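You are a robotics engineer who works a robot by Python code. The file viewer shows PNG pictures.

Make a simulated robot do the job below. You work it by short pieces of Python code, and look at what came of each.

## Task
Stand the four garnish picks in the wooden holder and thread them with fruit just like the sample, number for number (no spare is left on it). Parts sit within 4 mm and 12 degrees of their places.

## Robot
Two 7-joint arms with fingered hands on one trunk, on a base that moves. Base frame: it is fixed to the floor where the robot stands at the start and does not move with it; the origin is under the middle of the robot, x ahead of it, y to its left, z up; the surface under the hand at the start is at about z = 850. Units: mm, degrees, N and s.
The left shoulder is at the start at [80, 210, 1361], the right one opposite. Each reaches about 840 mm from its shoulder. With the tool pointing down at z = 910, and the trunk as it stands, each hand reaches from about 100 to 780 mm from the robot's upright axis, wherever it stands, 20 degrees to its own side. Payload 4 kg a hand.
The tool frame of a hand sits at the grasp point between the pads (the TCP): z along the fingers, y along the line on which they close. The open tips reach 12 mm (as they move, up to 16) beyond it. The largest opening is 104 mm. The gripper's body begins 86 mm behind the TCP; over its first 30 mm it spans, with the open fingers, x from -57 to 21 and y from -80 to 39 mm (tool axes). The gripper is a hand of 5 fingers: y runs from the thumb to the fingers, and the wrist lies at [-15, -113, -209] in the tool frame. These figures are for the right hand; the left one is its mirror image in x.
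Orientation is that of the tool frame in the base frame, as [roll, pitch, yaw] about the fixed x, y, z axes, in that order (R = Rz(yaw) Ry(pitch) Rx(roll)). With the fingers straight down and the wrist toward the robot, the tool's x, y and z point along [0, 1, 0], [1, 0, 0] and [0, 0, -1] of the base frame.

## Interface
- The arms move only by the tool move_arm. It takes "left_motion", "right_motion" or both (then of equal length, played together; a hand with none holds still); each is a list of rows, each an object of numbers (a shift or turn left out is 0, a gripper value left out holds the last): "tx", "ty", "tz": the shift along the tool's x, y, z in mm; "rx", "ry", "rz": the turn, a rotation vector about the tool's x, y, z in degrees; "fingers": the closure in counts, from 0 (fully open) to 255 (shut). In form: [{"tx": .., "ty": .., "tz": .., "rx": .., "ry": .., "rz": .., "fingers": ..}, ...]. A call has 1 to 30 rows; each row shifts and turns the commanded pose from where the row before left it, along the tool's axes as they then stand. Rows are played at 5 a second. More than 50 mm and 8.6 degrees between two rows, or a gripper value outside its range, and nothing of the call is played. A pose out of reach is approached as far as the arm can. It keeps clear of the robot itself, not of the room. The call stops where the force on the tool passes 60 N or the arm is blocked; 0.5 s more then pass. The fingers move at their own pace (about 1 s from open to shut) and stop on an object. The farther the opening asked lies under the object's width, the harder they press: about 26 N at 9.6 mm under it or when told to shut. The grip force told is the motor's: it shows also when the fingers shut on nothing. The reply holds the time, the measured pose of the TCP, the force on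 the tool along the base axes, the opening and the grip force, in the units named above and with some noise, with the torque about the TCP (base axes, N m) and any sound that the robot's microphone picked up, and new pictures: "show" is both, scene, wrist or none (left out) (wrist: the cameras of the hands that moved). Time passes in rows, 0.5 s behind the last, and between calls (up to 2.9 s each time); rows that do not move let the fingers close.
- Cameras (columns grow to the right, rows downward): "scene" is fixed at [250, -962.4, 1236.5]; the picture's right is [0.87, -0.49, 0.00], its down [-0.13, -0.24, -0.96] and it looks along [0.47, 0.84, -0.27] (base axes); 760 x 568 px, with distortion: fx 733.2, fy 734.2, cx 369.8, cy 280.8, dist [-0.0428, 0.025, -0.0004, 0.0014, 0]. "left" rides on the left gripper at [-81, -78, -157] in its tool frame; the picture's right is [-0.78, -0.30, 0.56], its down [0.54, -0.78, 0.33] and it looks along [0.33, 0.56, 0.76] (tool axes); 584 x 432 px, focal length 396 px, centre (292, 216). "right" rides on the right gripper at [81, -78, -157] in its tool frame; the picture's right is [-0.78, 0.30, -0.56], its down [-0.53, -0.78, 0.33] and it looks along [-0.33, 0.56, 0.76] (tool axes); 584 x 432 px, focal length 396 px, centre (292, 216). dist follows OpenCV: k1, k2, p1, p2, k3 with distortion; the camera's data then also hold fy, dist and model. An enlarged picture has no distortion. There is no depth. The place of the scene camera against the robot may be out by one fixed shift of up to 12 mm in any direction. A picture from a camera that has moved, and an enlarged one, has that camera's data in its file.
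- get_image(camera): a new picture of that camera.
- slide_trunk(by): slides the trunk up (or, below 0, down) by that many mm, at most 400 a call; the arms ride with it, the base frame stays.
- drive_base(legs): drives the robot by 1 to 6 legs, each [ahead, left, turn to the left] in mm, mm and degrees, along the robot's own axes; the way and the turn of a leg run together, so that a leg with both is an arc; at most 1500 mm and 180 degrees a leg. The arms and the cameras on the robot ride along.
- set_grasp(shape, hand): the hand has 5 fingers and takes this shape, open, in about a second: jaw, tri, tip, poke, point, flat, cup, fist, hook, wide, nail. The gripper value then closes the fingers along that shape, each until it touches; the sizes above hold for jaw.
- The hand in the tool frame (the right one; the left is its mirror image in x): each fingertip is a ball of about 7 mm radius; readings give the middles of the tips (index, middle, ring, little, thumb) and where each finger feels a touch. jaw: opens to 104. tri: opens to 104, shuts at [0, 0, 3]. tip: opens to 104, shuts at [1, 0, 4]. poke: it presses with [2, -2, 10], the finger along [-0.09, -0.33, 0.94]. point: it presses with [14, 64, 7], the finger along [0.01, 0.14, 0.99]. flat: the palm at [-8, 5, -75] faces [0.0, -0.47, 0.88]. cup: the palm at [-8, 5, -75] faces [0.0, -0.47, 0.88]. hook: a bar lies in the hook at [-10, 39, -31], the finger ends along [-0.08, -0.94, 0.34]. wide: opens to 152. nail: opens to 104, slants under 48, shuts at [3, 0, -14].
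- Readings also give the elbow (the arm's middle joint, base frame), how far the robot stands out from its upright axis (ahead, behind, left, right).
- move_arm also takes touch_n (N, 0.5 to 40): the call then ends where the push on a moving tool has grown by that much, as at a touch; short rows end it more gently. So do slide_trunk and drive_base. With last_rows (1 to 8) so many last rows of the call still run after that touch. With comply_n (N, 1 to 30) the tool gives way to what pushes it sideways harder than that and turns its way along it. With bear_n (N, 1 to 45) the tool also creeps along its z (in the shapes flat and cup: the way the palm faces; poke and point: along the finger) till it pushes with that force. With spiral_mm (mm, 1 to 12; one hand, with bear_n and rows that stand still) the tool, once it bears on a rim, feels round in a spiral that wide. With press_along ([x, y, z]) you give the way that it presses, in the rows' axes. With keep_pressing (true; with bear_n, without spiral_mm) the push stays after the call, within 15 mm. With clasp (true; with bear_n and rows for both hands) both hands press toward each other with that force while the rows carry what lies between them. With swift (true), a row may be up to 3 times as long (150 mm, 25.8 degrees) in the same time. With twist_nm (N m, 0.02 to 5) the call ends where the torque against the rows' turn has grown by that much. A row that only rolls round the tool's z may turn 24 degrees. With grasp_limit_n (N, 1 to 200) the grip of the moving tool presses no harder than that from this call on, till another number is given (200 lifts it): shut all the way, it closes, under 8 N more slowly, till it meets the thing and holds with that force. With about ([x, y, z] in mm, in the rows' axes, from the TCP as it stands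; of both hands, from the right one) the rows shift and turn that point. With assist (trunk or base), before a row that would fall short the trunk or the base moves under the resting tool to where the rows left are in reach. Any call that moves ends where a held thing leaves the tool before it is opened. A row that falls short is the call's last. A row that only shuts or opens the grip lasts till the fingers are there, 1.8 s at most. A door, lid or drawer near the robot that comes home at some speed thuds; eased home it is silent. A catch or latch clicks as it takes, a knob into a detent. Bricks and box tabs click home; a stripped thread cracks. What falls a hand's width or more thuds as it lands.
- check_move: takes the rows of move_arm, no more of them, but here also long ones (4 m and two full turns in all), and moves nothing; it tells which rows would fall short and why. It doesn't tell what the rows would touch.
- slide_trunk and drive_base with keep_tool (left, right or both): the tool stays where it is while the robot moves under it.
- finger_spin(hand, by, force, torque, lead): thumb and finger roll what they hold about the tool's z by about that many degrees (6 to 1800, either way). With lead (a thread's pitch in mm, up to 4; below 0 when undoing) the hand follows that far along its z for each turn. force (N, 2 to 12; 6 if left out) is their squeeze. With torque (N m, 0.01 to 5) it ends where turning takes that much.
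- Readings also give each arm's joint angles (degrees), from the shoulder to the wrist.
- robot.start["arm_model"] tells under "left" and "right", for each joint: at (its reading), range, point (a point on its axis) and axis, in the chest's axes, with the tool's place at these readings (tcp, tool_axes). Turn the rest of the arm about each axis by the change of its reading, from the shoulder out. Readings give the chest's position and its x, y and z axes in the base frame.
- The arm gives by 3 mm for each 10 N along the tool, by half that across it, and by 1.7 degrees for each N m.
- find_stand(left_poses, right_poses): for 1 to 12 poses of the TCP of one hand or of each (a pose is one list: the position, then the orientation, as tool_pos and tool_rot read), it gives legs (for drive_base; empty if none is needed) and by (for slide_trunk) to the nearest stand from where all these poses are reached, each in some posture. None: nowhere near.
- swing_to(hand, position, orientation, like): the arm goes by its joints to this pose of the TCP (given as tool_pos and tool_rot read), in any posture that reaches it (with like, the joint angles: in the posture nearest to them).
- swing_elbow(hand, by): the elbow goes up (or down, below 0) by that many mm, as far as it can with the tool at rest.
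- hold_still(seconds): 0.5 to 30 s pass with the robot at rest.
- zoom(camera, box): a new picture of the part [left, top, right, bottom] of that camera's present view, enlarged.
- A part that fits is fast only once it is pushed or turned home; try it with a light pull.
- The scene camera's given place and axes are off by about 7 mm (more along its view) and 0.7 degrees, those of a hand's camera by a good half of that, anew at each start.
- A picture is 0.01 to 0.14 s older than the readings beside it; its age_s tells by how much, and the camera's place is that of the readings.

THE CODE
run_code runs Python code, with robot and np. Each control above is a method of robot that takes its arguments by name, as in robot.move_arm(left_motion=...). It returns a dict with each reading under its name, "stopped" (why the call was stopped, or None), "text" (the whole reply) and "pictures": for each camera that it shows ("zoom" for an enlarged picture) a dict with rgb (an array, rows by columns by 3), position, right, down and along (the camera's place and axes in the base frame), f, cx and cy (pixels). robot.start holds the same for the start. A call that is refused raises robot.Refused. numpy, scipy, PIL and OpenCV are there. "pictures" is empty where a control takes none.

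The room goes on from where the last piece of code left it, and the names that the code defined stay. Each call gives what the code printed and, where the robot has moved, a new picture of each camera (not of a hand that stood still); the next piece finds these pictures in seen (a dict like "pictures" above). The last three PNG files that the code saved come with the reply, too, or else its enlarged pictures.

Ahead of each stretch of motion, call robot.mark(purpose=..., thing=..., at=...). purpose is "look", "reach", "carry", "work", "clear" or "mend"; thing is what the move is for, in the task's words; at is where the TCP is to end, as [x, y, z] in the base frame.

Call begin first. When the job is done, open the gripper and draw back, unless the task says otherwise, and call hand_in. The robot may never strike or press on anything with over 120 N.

Request:
begin()

```text
The code runs in /workdir/runs/start0.
clock: 0.0
left_tool_pos: [552.6, 114.2, 1158.6]
left_tool_rot: [-179.8, 0.0, 89.9]
left_force: [-0.6, 0.1, -0.4]
left_wrist_torque: [0.01, -0.01, -0.01]
left_gripper_width: 103.5
left_finger_force: 0.2
left_shape: jaw
left_fingertips: [[-6.0, 58.4, 2.8], [11.4, 58.0, 3.3], [27.5, 60.8, -0.1], [43.3, 56.8, -18.6], [-0.7, -59.2, 1.3]]
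left_joint angles: [-7.7, 42.6, -6.6, 97.6, -4.1, -103.8, 11.8]
left_elbow: [267.4, 188.9, 1126.2]
right_tool_pos: [453.0, -235.8, 1161.6]
right_tool_rot: [-180.0, 0.0, 90.0]
right_force: [-0.3, -0.3, 0.0]
right_wrist_torque: [0.01, 0.02, -0.03]
right_gripper_width: 103.6
right_finger_force: 0.1
right_shape: jaw
right_fingertips: [[6.0, 58.1, 2.9], [-11.0, 58.6, 4.0], [-28.7, 59.7, -0.2], [-42.5, 56.8, -19.2], [0.1, -59.2, 2.1]]
right_joint angles: [19.1, 32.3, -11.7, 121.1, 11.6, -115.1, 1.5]
right_elbow: [212.8, -260.0, 1097.8]
trunk travel left (down, up): [-736.0, 104.0]
robot x, y, heading: [1.7, -1.2, 0.3]
stands out: [629.0, 270.0, 282.0, 315.0]
chest position: [3.7, -0.3, 1361.3]
chest axes: [[1.0, 0.0, -0.0026], [0.0, 1.0, 0.0004], [0.0026, -0.0004, 1.0]]
at 0 s; pictures: scene, right, left
```

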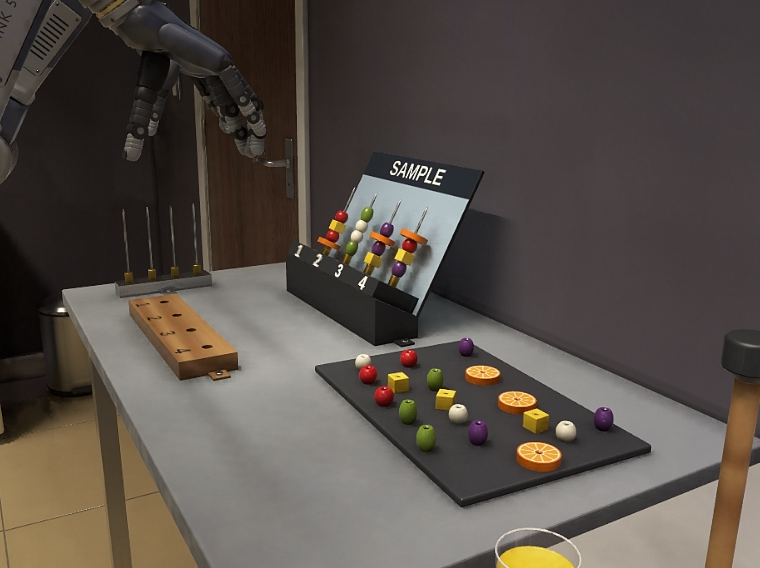

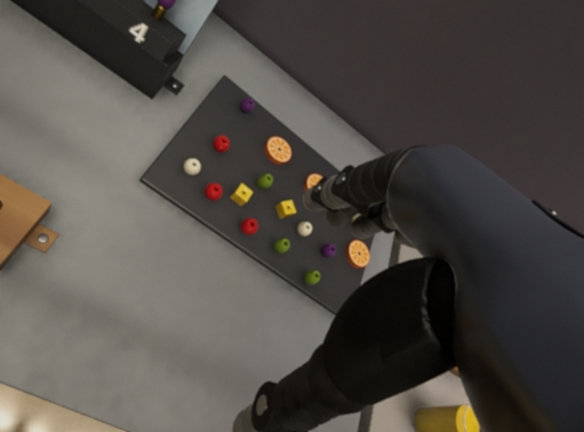

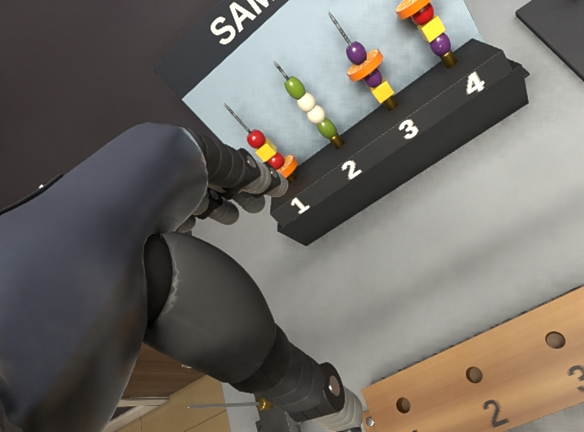

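```python
import numpy as np, cv2, json
from PIL import Image
S=robot.start
print(S.keys())
for k,v in S['pictures'].items():
    print(k,{a:(b if a!='rgb' else b.shape) for a,b in v.items()})
print(S['arm_model'])
Z={}
def zoom(name,cam,box):
    r=robot.zoom(camera=cam,box=box)
    p=r['pictures']['zoom']; Z[name]=p
    Image.fromarray(p['rgb']).save(name+'.png')
    print(name,{a:(b if a!='rgb' else b.shape) for a,b in p.items()})
    return p
zoom('s_sample','scene',[280,150,480,300])
zoom('s_picks','scene',[100,190,260,310])
zoom('s_holder','scene',[110,280,260,392])
```

```text
dict_keys(['stopped', 'text', 'clock', 'left_tool_pos', 'left_tool_rot', 'left_force', 'left_wrist_torque', 'left_gripper_width', 'left_finger_force', 'left_shape', 'left_fingertips', 'left_joint angles', 'left_elbow', 'right_tool_pos', 'right_tool_rot', 'right_force', 'right_wrist_torque', 'right_gripper_width', 'right_finger_force', 'right_shape', 'right_fingertips', 'right_joint angles', 'right_elbow', 'trunk travel left (down, up)', 'robot x, y, heading', 'stands out', 'chest position', 'chest axes', 'pictures', 'arm_model'])
scene {'position': array([ 250. , -962.4, 1236.5]), 'right': array([ 0.8701, -0.4928,  0.    ]), 'down': array([-0.1339, -0.2364, -0.9624]), 'along': array([ 0.4743,  0.8374, -0.2717]), 'f': 733.2, 'cx': 369.8, 'cy': 280.8, 'fy': 734.2, 'dist': array([-0.0428,  0.025 , -0.0004,  0.0014,  0.    ]), 'model': 'radial', 'age_s': 0.122, 'rgb': (568, 760, 3)}
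right {'position': array([ 375.5, -153.6, 1318.8]), 'right': array([ 0.2972, -0.7758,  0.5567]), 'down': array([-0.7769, -0.5354, -0.3313]), 'along': array([ 0.555 , -0.334 , -0.7618]), 'f': 395.7, 'cx': 292.0, 'cy': 216.0, 'age_s': 0.039, 'rgb': (432, 584, 3)}
left {'position': array([ 474.6,   34. , 1315.2]), 'right': array([-0.2961, -0.776 , -0.5568]), 'down': array([-0.7782,  0.5341, -0.3305]), 'along': array([ 0.5539,  0.3354, -0.762 ]), 'f': 395.7, 'cx': 292.0, 'cy': 216.0, 'age_s': 0.045, 'rgb': (432, 584, 3)}
{'left': {'at': [-7.75, 42.56, -6.6, 97.64, -4.09, -103.85, 11.79], 'range': [[-107.0, 107.0], [-66.0, 124.0], [-147.0, 147.0], [2.0, 147.0], [-164.0, 164.0], [-115.0, 115.0], [-172.0, 172.0]], 'point': [[76.3, 210.5, 70.2], [76.4, 210.5, 0.2], [136.9, 202.3, -65.9], [263.9, 187.3, -233.7], [307.5, 170.7, -147.4], [432.4, 130.2, 8.8], [474.7, 130.2, -47.0]], 'axis': [[-0.0026, 0.0004, 1.0], [-0.1348, -0.9909, 0.0], [-0.6722, 0.0915, 0.7347], [-0.2176, -0.9729, -0.0779], [-0.6121, 0.1982, -0.7655], [-0.1628, -0.9789, -0.1233], [-0.6048, 0.0003, 0.7964]], 'slides': [False, False, False, False, False, False, False], 'tcp': [546.6, 115.2, -200.0], 'tool_axes': [[0.0001, 1.0, -0.0003], [1.0, -0.0001, 0.0038], [0.0038, -0.0003, -1.0]]}, 'right': {'at': [19.14, 32.26, -11.74, 121.11, 11.62, -115.1, 1.46], 'range': [[-107.0, 107.0], [-66.0, 124.0], [-147.0, 147.0], [2.0, 147.0], [-164.0, 164.0], [-115.0, 115.0], [-172.0, 172.0]], 'point': [[76.3, -209.5, 70.4], [76.4, -209.5, 0.4], [122.0, -225.3, -75.6], [211.4, -260.5, -263.4], [238.6, -254.5, -169.3], [333.2, -249.8, 11.3], [375.6, -249.8, -44.4]], 'axis': [[0.0026, -0.0004, -1.0], [-0.3279, -0.9447, -0.0005], [0.5065, -0.1754, -0.8442], [-0.1588, -0.9813, 0.1086], [0.4639, 0.0229, 0.8856], [0.02, -0.9997, 0.0154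], [0.6052, -0.0001, -0.796]], 'slides': [False, False, False, False, False, False, False], 'tcp': [447.6, -234.8, -197.4], 'tool_axes': [[0.0003, 1.0, 0.0001], [1.0, -0.0003, 0.0043], [0.0043, 0.0001, -1.0]]}}
s_sample {'position': array([ 250. , -962.4, 1236.5]), 'right': array([ 0.8701, -0.4928,  0.    ]), 'down': array([-0.1339, -0.2364, -0.9624]), 'along': array([ 0.4743,  0.8374, -0.2717]), 'f': 2776.4, 'cx': 341.4, 'cy': 495.5, 'age_s': 0.122, 'rgb': (568, 760, 3)}
s_picks {'position': array([ 250. , -962.4, 1236.5]), 'right': array([ 0.8701, -0.4928,  0.    ]), 'down': array([-0.1339, -0.2364, -0.9624]), 'along': array([ 0.4743,  0.8374, -0.2717]), 'f': 3443.2, 'cx': 1276.5, 'cy': 429.5, 'age_s': 0.122, 'rgb': (568, 760, 3)}
s_holder {'position': array([ 250. , -962.4, 1236.5]), 'right': array([ 0.8701, -0.4928,  0.    ]), 'down': array([-0.1339, -0.2364, -0.9624]), 'along': array([ 0.4743,  0.8374, -0.2717]), 'f': 3671.6, 'cx': 1310.7, 'cy': 6.0, 'age_s': 0.122, 'rgb': (568, 760, 3)}
at 0 s; pictures: s_sample.png, s_picks.png, s_holder.png
```

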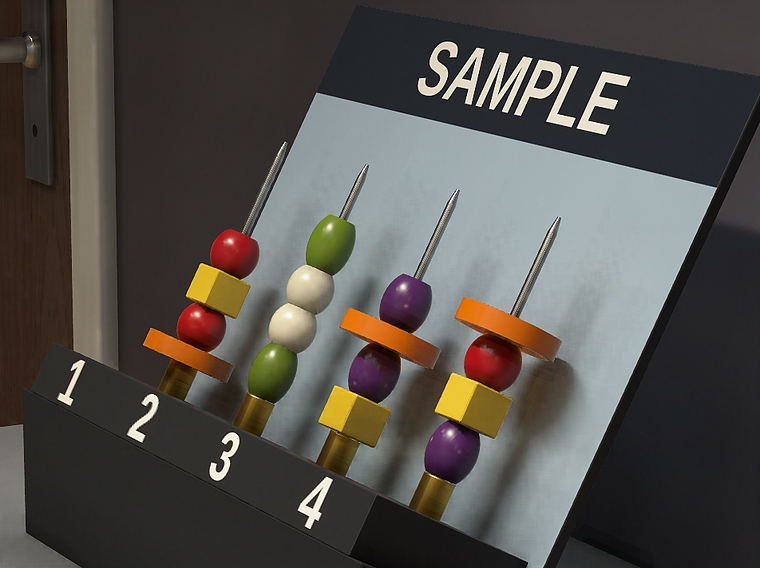

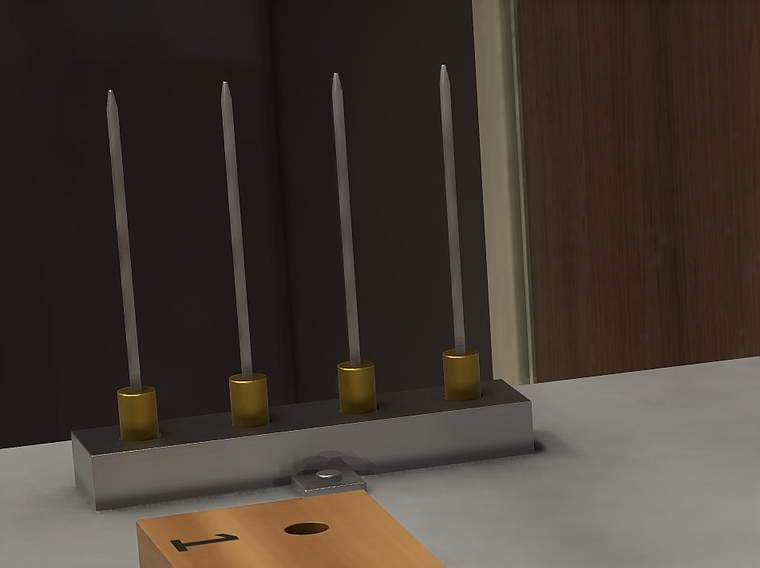

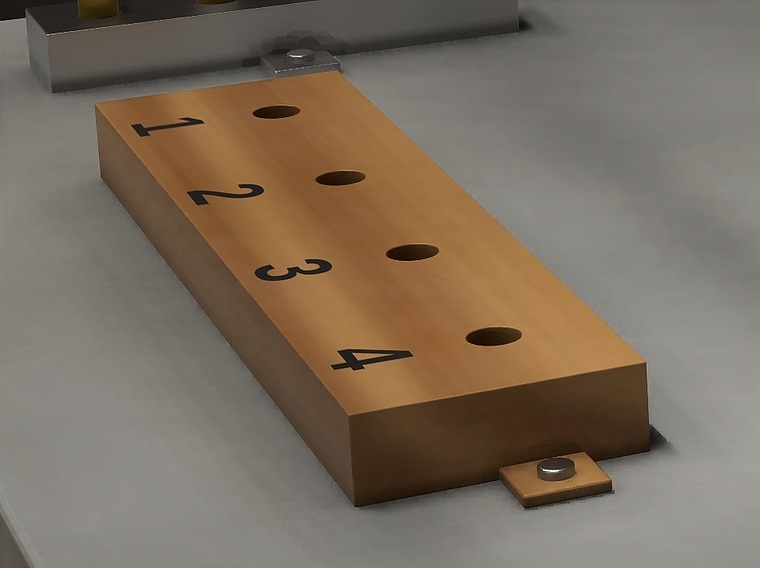

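```python
zoom('s_b1','scene',[335,320,515,455])
zoom('s_b2','scene',[440,350,630,492])
zoom('r_b','right',[170,90,390,300])
```

```text
s_b1 {'position': array([ 250. , -962.4, 1236.5]), 'right': array([ 0.8701, -0.4928,  0.    ]), 'down': array([-0.1339, -0.2364, -0.9624]), 'along': array([ 0.4743,  0.8374, -0.2717]), 'f': 3076.6, 'cx': 147.7, 'cy': -164.6, 'age_s': 0.122, 'rgb': (568, 760, 3)}
s_b2 {'position': array([ 250. , -962.4, 1236.5]), 'right': array([ 0.8701, -0.4928,  0.    ]), 'down': array([-0.1339, -0.2364, -0.9624]), 'along': array([ 0.4743,  0.8374, -0.2717]), 'f': 2906.9, 'cx': -278.4, 'cy': -274.2, 'age_s': 0.122, 'rgb': (568, 760, 3)}
r_b {'position': array([ 375.5, -153.6, 1318.8]), 'right': array([ 0.2972, -0.7758,  0.5567]), 'down': array([-0.7769, -0.5354, -0.3313]), 'along': array([ 0.555 , -0.334 , -0.7618]), 'f': 814.1, 'cx': 316.7, 'cy': 259.2, 'age_s': 0.039, 'rgb': (432, 584, 3)}
at 0 s; pictures: s_b1.png, s_b2.png, r_b.png
```

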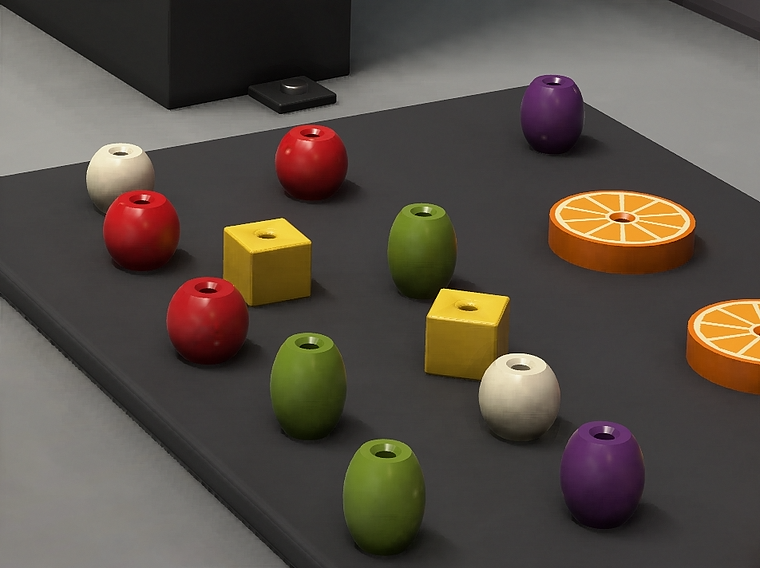

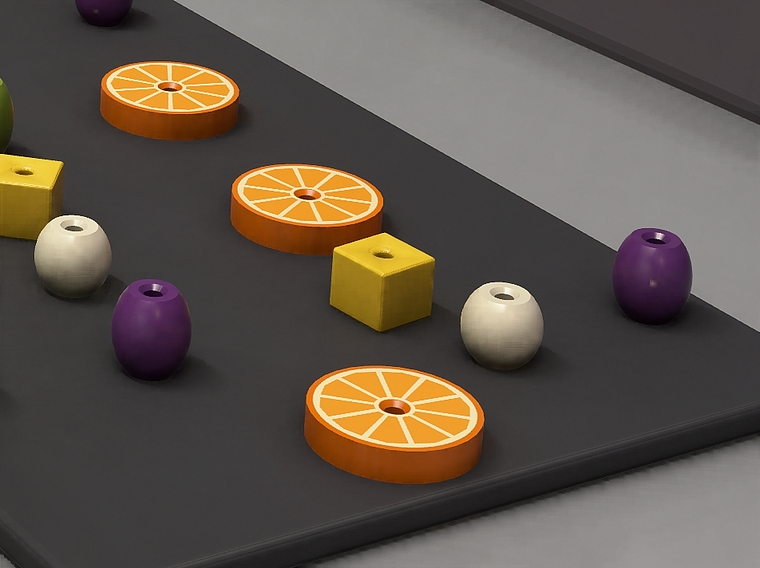

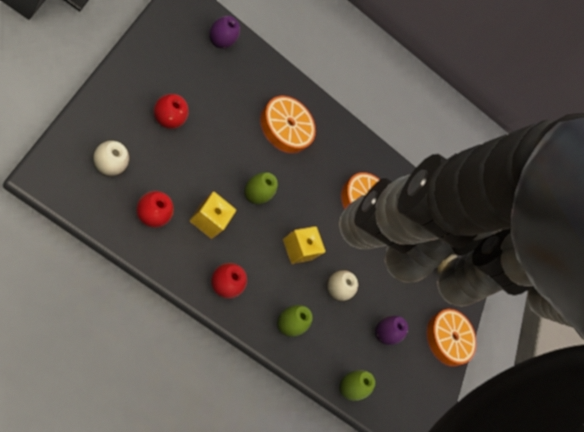

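```python
zoom('l_s','left',[200,0,500,222])
zoom('l_h','left',[360,266,584,432])
zoom('l_p','left',[180,330,320,432])
```

```text
l_s {'position': array([ 474.6,   34. , 1315.2]), 'right': array([-0.2961, -0.776 , -0.5568]), 'down': array([-0.7782,  0.5341, -0.3305]), 'along': array([ 0.5539,  0.3354, -0.762 ]), 'f': 770.1, 'cx': 179.1, 'cy': 420.3, 'age_s': 0.045, 'rgb': (432, 584, 3)}
l_h {'position': array([ 474.6,   34. , 1315.2]), 'right': array([-0.2961, -0.776 , -0.5568]), 'down': array([-0.7782,  0.5341, -0.3305]), 'along': array([ 0.5539,  0.3354, -0.762 ]), 'f': 1029.9, 'cx': -175.9, 'cy': -130.1, 'age_s': 0.045, 'rgb': (432, 584, 3)}
l_p {'position': array([ 474.6,   34. , 1315.2]), 'right': array([-0.2961, -0.776 , -0.5568]), 'down': array([-0.7782,  0.5341, -0.3305]), 'along': array([ 0.5539,  0.3354, -0.762 ]), 'f': 1650.8, 'cx': 467.2, 'cy': -469.0, 'age_s': 0.045, 'rgb': (432, 584, 3)}
at 0 s; pictures: l_s.png, l_h.png, l_p.png
```

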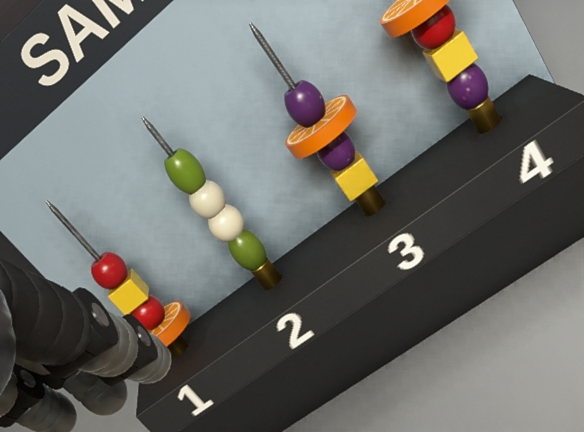

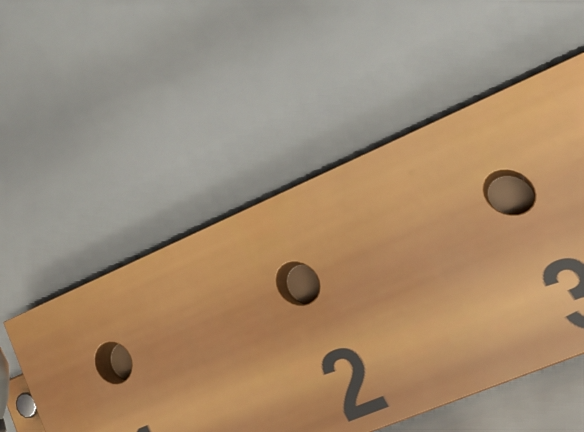

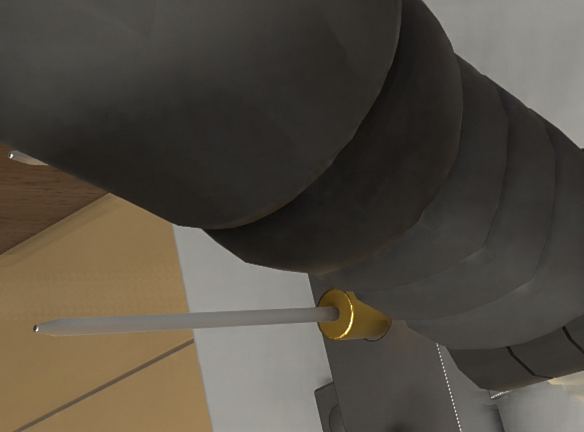

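```python
def ray(p,uv):
    u,v=uv
    if 'dist' in p:
        K=np.array([[p['f'],0,p['cx']],[0,p['fy'],p['cy']],[0,0,1]])
        x,y=cv2.undistortPoints(np.array([[[u,v]]],float),K,np.array(p['dist']))[0,0]
    else:
        x,y=(u-p['cx'])/p['f'],(v-p['cy'])/p['f']
    d=x*np.array(p['right'])+y*np.array(p['down'])+np.array(p['along'])
    return np.array(p['position'],float),d/np.linalg.norm(d)
def onz(p,uv,z):
    o,d=ray(p,uv); return o+d*(z-o[2])/d[2]
def tri(*obs):
    A=np.zeros((3,3));b=np.zeros(3);R=[]
    for p,uv in obs:
        o,d=ray(p,uv);M=np.eye(3)-np.outer(d,d);A+=M;b+=M@o;R.append((o,M))
    X=np.linalg.solve(A,b)
    return X,[round(float(np.linalg.norm(M@(X-o))),2) for o,M in R]
def proj(p,X):
    d=np.array(X,float)-p['position']
    x,y,z=d@p['right'],d@p['down'],d@p['along']
    x/=z;y/=z
    if 'dist' in p:
        k1,k2,p1,p2,k3=p['dist'];r2=x*x+y*y;g=1+k1*r2+k2*r2*r2
        x,y=x*g+2*p1*x*y+p2*(r2+2*x*x),y*g+p1*(r2+2*y*y)+2*p2*x*y
        return np.array([p['cx']+p['f']*x,p['cy']+p['fy']*y])
    return np.array([p['cx']+p['f']*x,p['cy']+p['f']*y])
np.set_printoptions(precision=1,suppress=True)
for a,b in [((276,112),(113.5,362)),((340,178),(298,283)),((412.5,252),(509.5,192))]:
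    print('hole',tri((Z['s_holder'],a),(Z['l_h'],b)))
for a in [(110,90),(225,81),(336,73),(443,65)]:
    print('tip',tri((Z['s_picks'],a),(Z['l_p'],(36,328))),tri((Z['s_picks'],a),(Z['l_p'],(11,155))))
for a in [(136,390),(248,377),(356,365),(460,353)]:
    print('ferr',tri((Z['s_picks'],a),(Z['l_p'],(335,314))))
fr={'W1':((121,151),(116,153)),'R1':((312,132),(176,105)),'R2':((142,199),(161,205)),'Y1':((266,235),(218,211)),'G1':((423,211),(268,182)),'P1':((552,81),(231,25)),'O1':((622,217),(291,122)),'R3':((208,287),(235,277)),'Y2':((468,306),(311,241)),'G2':((310,343),(304,316)),'W2':((520,364),(349,283)),'G3':((385,451),(367,381)),'P2':((603,432),(402,326))}
for k,(a,b) in fr.items(): print(k,tri((Z['s_b1'],a),(Z['r_b'],b)))
print('O3',tri((Z['s_b2'],(395,407)),(Z['r_b'],(455,336))))
for a,b in [((286,142),(48,202)),((366,165),(143,117)),((457,190),(251,23))]:
    print('sample tip',tri((Z['s_sample'],a),(Z['l_s'],b)))
```

```text
hole (array([515.3, 183.5, 882.5]), [0.95, 0.95])
hole (array([515. , 106.2, 882.6]), [0.79, 0.79])
hole (array([515. ,  28.9, 882.7]), [0.68, 0.68])
tip (array([ 532.7,  338.4, 1017.9]), [38.65, 38.65]) (array([ 543.7,  311.1, 1034. ]), [56.91, 56.91])
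tip (array([ 555.6,  345.2, 1012.9]), [18.25, 18.25]) (array([ 570.2,  328.5, 1023.5]), [37.45, 37.45])
tip (array([ 576.9,  346.2, 1010.5]), [1.99, 1.99]) (array([ 595.4,  340.8, 1015.2]), [17.84, 17.84])
tip (array([ 596.2,  341.2, 1011. ]), [21.92, 21.92]) (array([ 618.8,  347.3, 1009.7]), [1.79, 1.79])
ferr (array([534.1, 345.7, 899.9]), [39.15, 39.15])
ferr (array([555.9, 348.1, 896.4]), [18.56, 18.56])
ferr (array([576.4, 346.1, 895.5]), [1.75, 1.75])
ferr (array([595.3, 339.8, 897.5]), [21.64, 21.64])
W1 (array([ 674.5, -191.3,  885.5]), [3.18, 3.18])
R1 (array([ 733.4, -208. ,  886.1]), [2.99, 2.99])
R2 (array([ 659.6, -231. ,  887.2]), [3.06, 3.06])
Y1 (array([ 681.3, -266.1,  884.6]), [2.39, 2.39])
G1 (array([ 720.9, -287.2,  891.3]), [2.7, 2.7])
P1 (array([ 822.8, -212.7,  888.2]), [2.54, 2.54])
O1 (array([ 792.8, -288.8,  875.4]), [2.05, 2.05])
R3 (array([ 644.5, -294.7,  887.5]), [2.86, 2.86])
Y2 (array([ 703.6, -335.4,  885.3]), [1.74, 1.74])
G2 (array([ 644.5, -347.5,  892.7]), [2.25, 2.25])
W2 (array([ 692.1, -374.2,  886.6]), [2.29, 2.29])
G3 (array([ 627.9, -407.6,  893.2]), [1.8, 1.8])
P2 (array([ 682.3, -422.7,  891.7]), [1.2, 1.2])
O3 (array([ 713.5, -480.9,  877.3]), [1.31, 1.31])
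sample tip (array([ 869.7,  185.2, 1041.1]), [0.45, 0.45])
sample tip (array([ 868.6,  106.9, 1041.7]), [0.43, 0.43])
sample tip (array([ 867.9,   28.7, 1041.9]), [0.43, 0.43])
at 0 s; pictures: none, as the robot has not moved
```

```python
def zat(cam,uv,mag=6,name=None):
    W,H=(760,568) if cam=='scene' else (584,432)
    w,h=W/mag,H/mag
    l=min(max(uv[0]-w/2,0),W-w);t=min(max(uv[1]-h/2,0),H-h)
    r=robot.zoom(camera=cam,box=[l,t,l+w,t+h])
    p=r['pictures']['zoom']; p['cam']=cam
    for h_ in ('left','right'):
        if h_+'_tool_pos' in r: p[h_+'_pose']=(r[h_+'_tool_pos'],r[h_+'_tool_rot'])
    if name:
        Z[name]=p; Image.fromarray(p['rgb']).save(name+'.png')
    return p,r
p,r=zat('right',(230,175),6,'r_t')
print(r.keys()); print(r['text'])
zoom('s_hand','scene',[70,0,300,180])
p,r=zat('scene',(385,380),6,'s_t')
```

```text
dict_keys(['stopped', 'text', '6.00 times; it has an f, cx and cy of its own', 'pictures'])
6.00 times; it has an f, cx and cy of its own
s_hand {'position': array([ 250. , -962.4, 1236.5]), 'right': array([ 0.9, -0.5,  0. ]), 'down': array([-0.1, -0.2, -1. ]), 'along': array([ 0.5,  0.8, -0.3]), 'f': 2277.7, 'cx': 960.4, 'cy': 881.3, 'age_s': 0.122, 'rgb': (568, 760, 3)}
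at 0 s; pictures: r_t.png, s_hand.png, s_t.png
```

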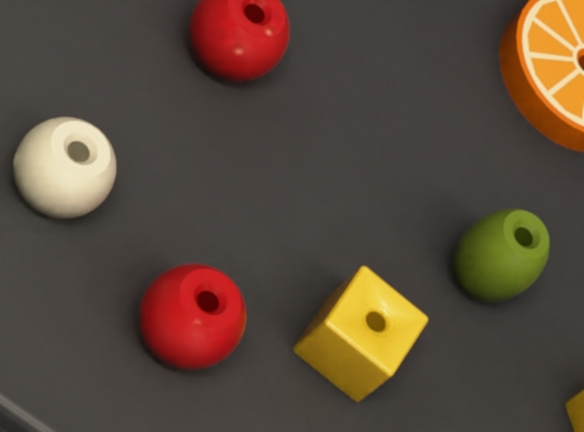

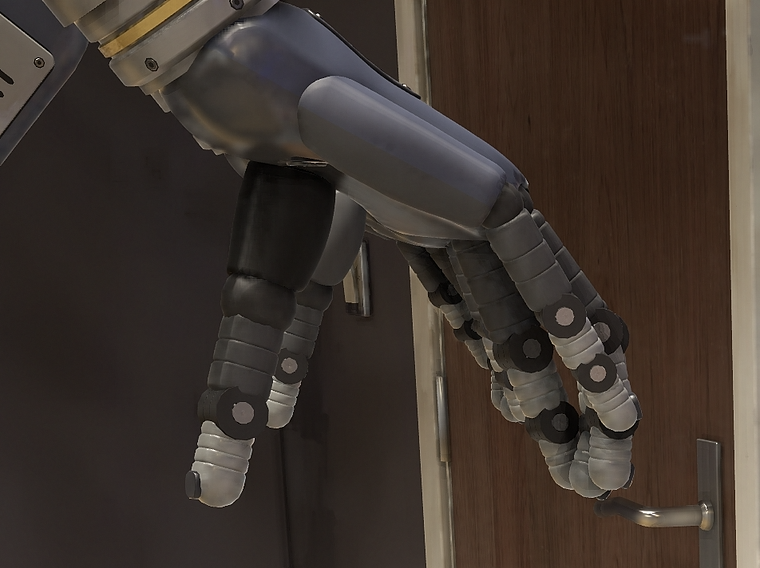

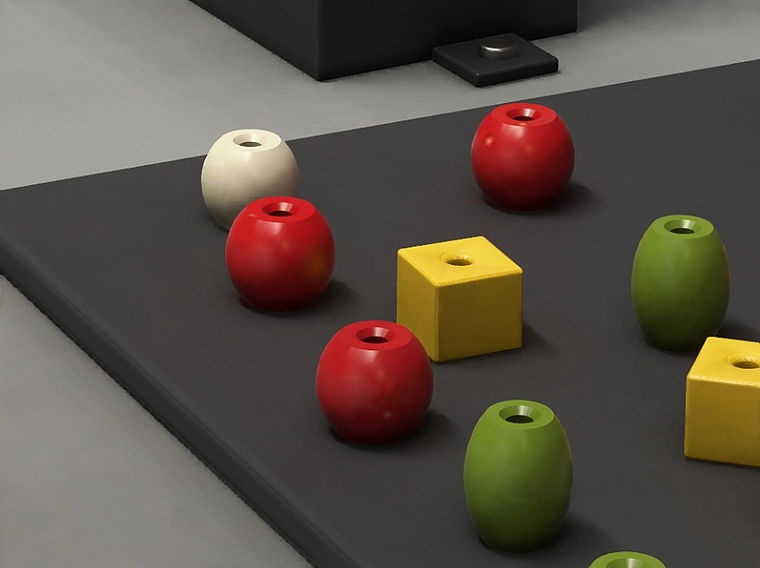

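```python
import time
from PIL import ImageDraw
from scipy.spatial.transform import Rotation as Rot
def mosaic(cam,box,mag=6):
    """stitched enlarged picture with one pinhole model"""
    W,H=(760,568) if cam=='scene' else (584,432)
    w,h=W/mag,H/mag
    tiles=[]
    nx=max(1,int(np.ceil((box[2]-box[0])/(w*0.92))));ny=max(1,int(np.ceil((box[3]-box[1])/(h*0.92))))
    us=np.linspace(box[0]+w/2,box[2]-w/2,nx) if nx>1 else [(box[0]+box[2])/2]
    vs=np.linspace(box[1]+h/2,box[3]-h/2,ny) if ny>1 else [(box[1]+box[3])/2]
    for v in vs:
        for u in us:
            tiles.append(zat(cam,(u,v),mag)[0])
    f=tiles[0]['f']
    x0=min(-t['cx']/t['f'] for t in tiles);x1=max((W-t['cx'])/t['f'] for t in tiles)
    y0=min(-t['cy']/t['f'] for t in tiles);y1=max((H-t['cy'])/t['f'] for t in tiles)
    cx,cy=-x0*f,-y0*f
    out=np.zeros((int((y1-y0)*f),int((x1-x0)*f),3),np.uint8)
    for t in tiles:
        s=f/t['f'];M=np.array([[s,0,cx-s*t['cx']],[0,s,cy-s*t['cy']]])
        im=cv2.warpAffine(t['rgb'],M,out.shape[1::-1],flags=cv2.INTER_LINEAR)
        m=np.zeros((H,W),np.uint8);m[2:-2,2:-2]=255
        m=cv2.warpAffine(m,M,out.shape[1::-1])>250
        out[m]=im[m]
    p=dict(tiles[0]);p.update(rgb=out,f=f,cx=cx,cy=cy,cam=cam)
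    for k in ('position','right','down','along'): p[k]=np.mean([t[k] for t in tiles],0)
    return p
t=time.time()
M={}
M['s_fruit']=mosaic('scene',[305,325,660,510]);print(time.time()-t)
M['r_0']=mosaic('right',[130,60,390,305]);print(time.time()-t)
for k in M: Image.fromarray(M[k]['rgb']).save(k+'.png'); print(M[k]['rgb'].shape)
```

```text
12.588529109954834
20.087400436401367
(1117, 2142, 3)
(1470, 1560, 3)
at 0 s; pictures: r_0.png
```

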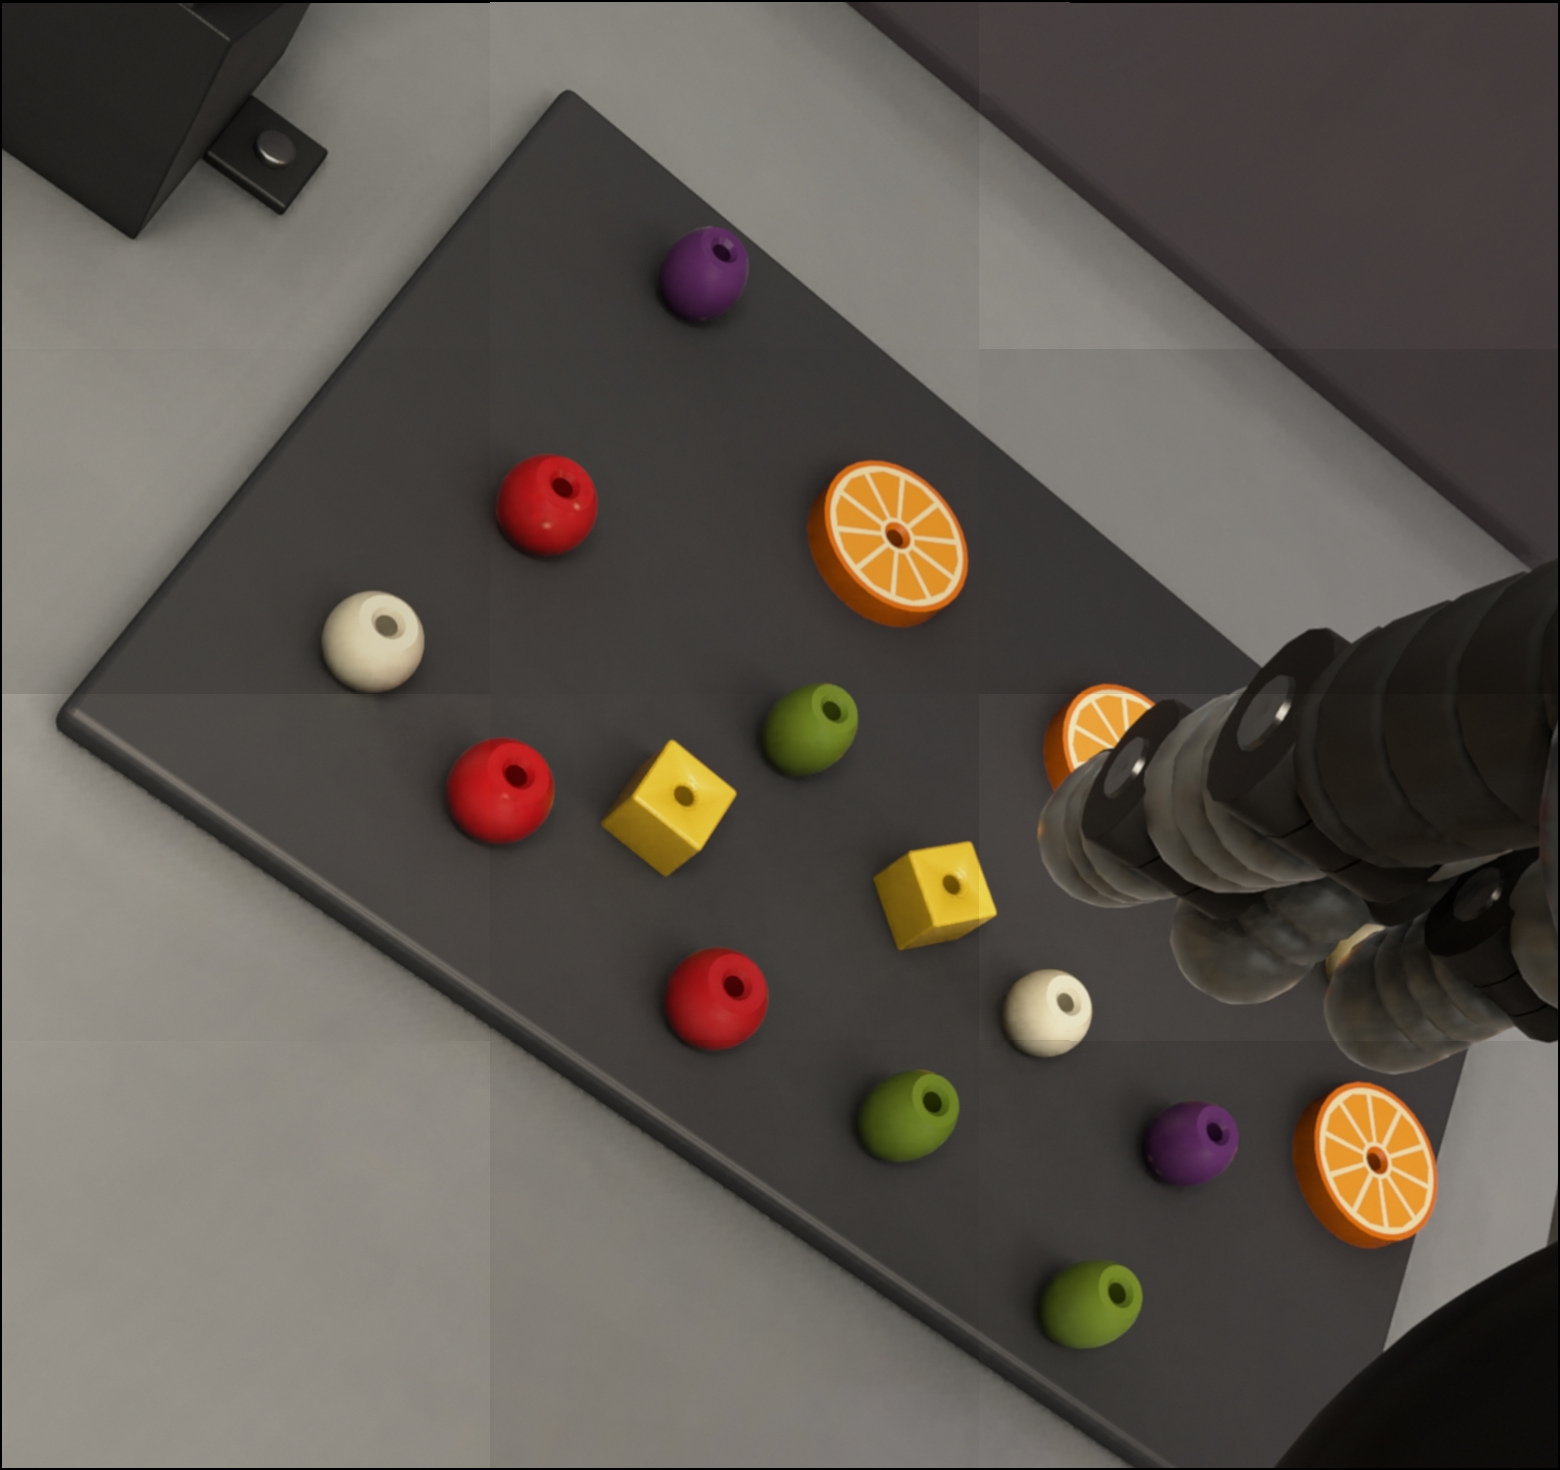

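View /workdir/runs/start0/s_fruit.png

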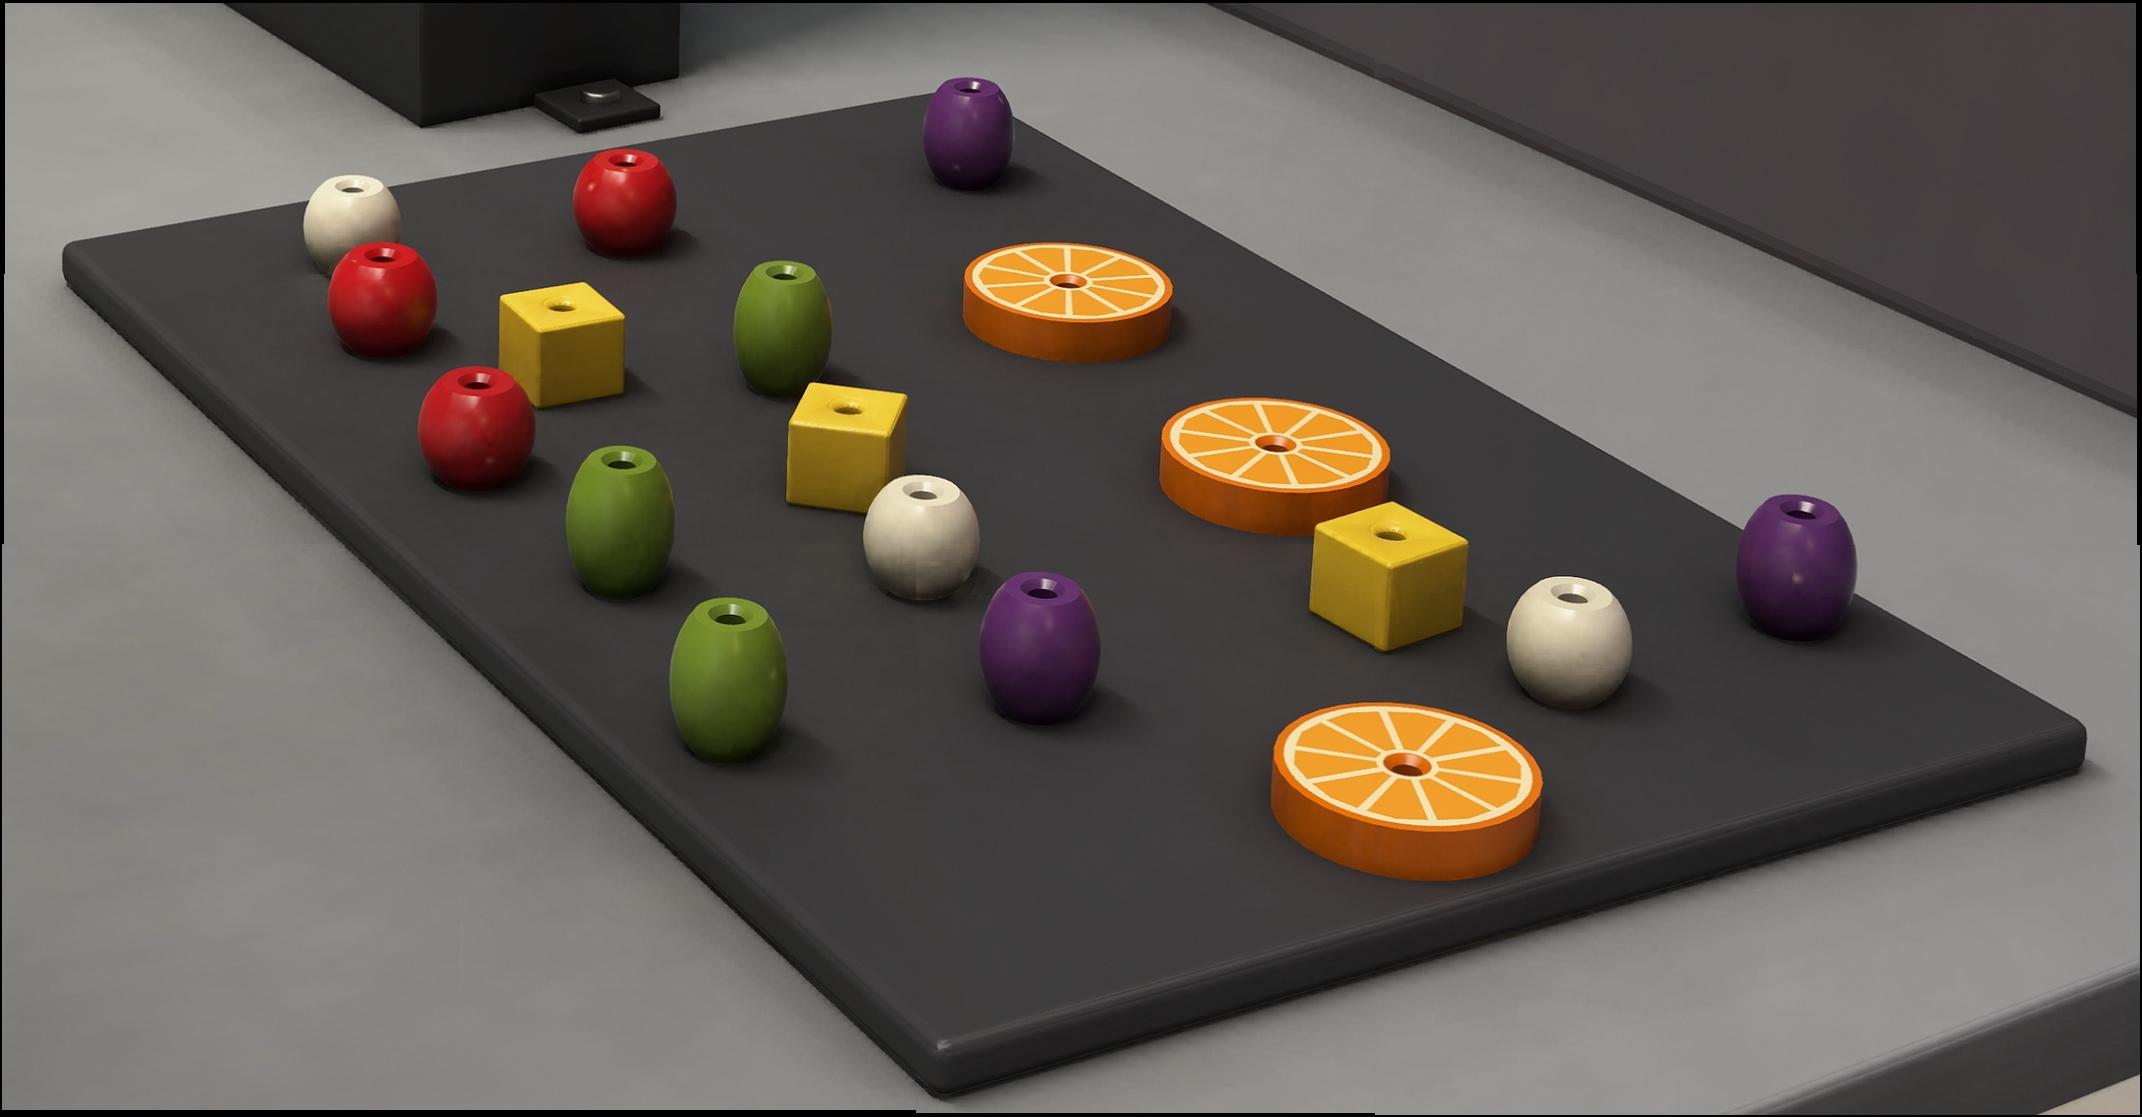

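```python
M['s_hold']=mosaic('scene',[108,195,250,390])
M['s_samp']=mosaic('scene',[280,180,435,352])
M['l_0']=mosaic('left',[170,0,584,432],4)
M['r_0b']=mosaic('right',[0,0,200,280],4)
for k in ['r_0b','s_samp','l_0','s_hold']: Image.fromarray(M[k]['rgb']).save(k+'.png'); print(k,M[k]['rgb'].shape)
```

```text
r_0b (1120, 799, 3)
s_samp (1031, 929, 3)
l_0 (1728, 1656, 3)
s_hold (1165, 852, 3)
at 0 s; pictures: s_samp.png, l_0.png, s_hold.png
```

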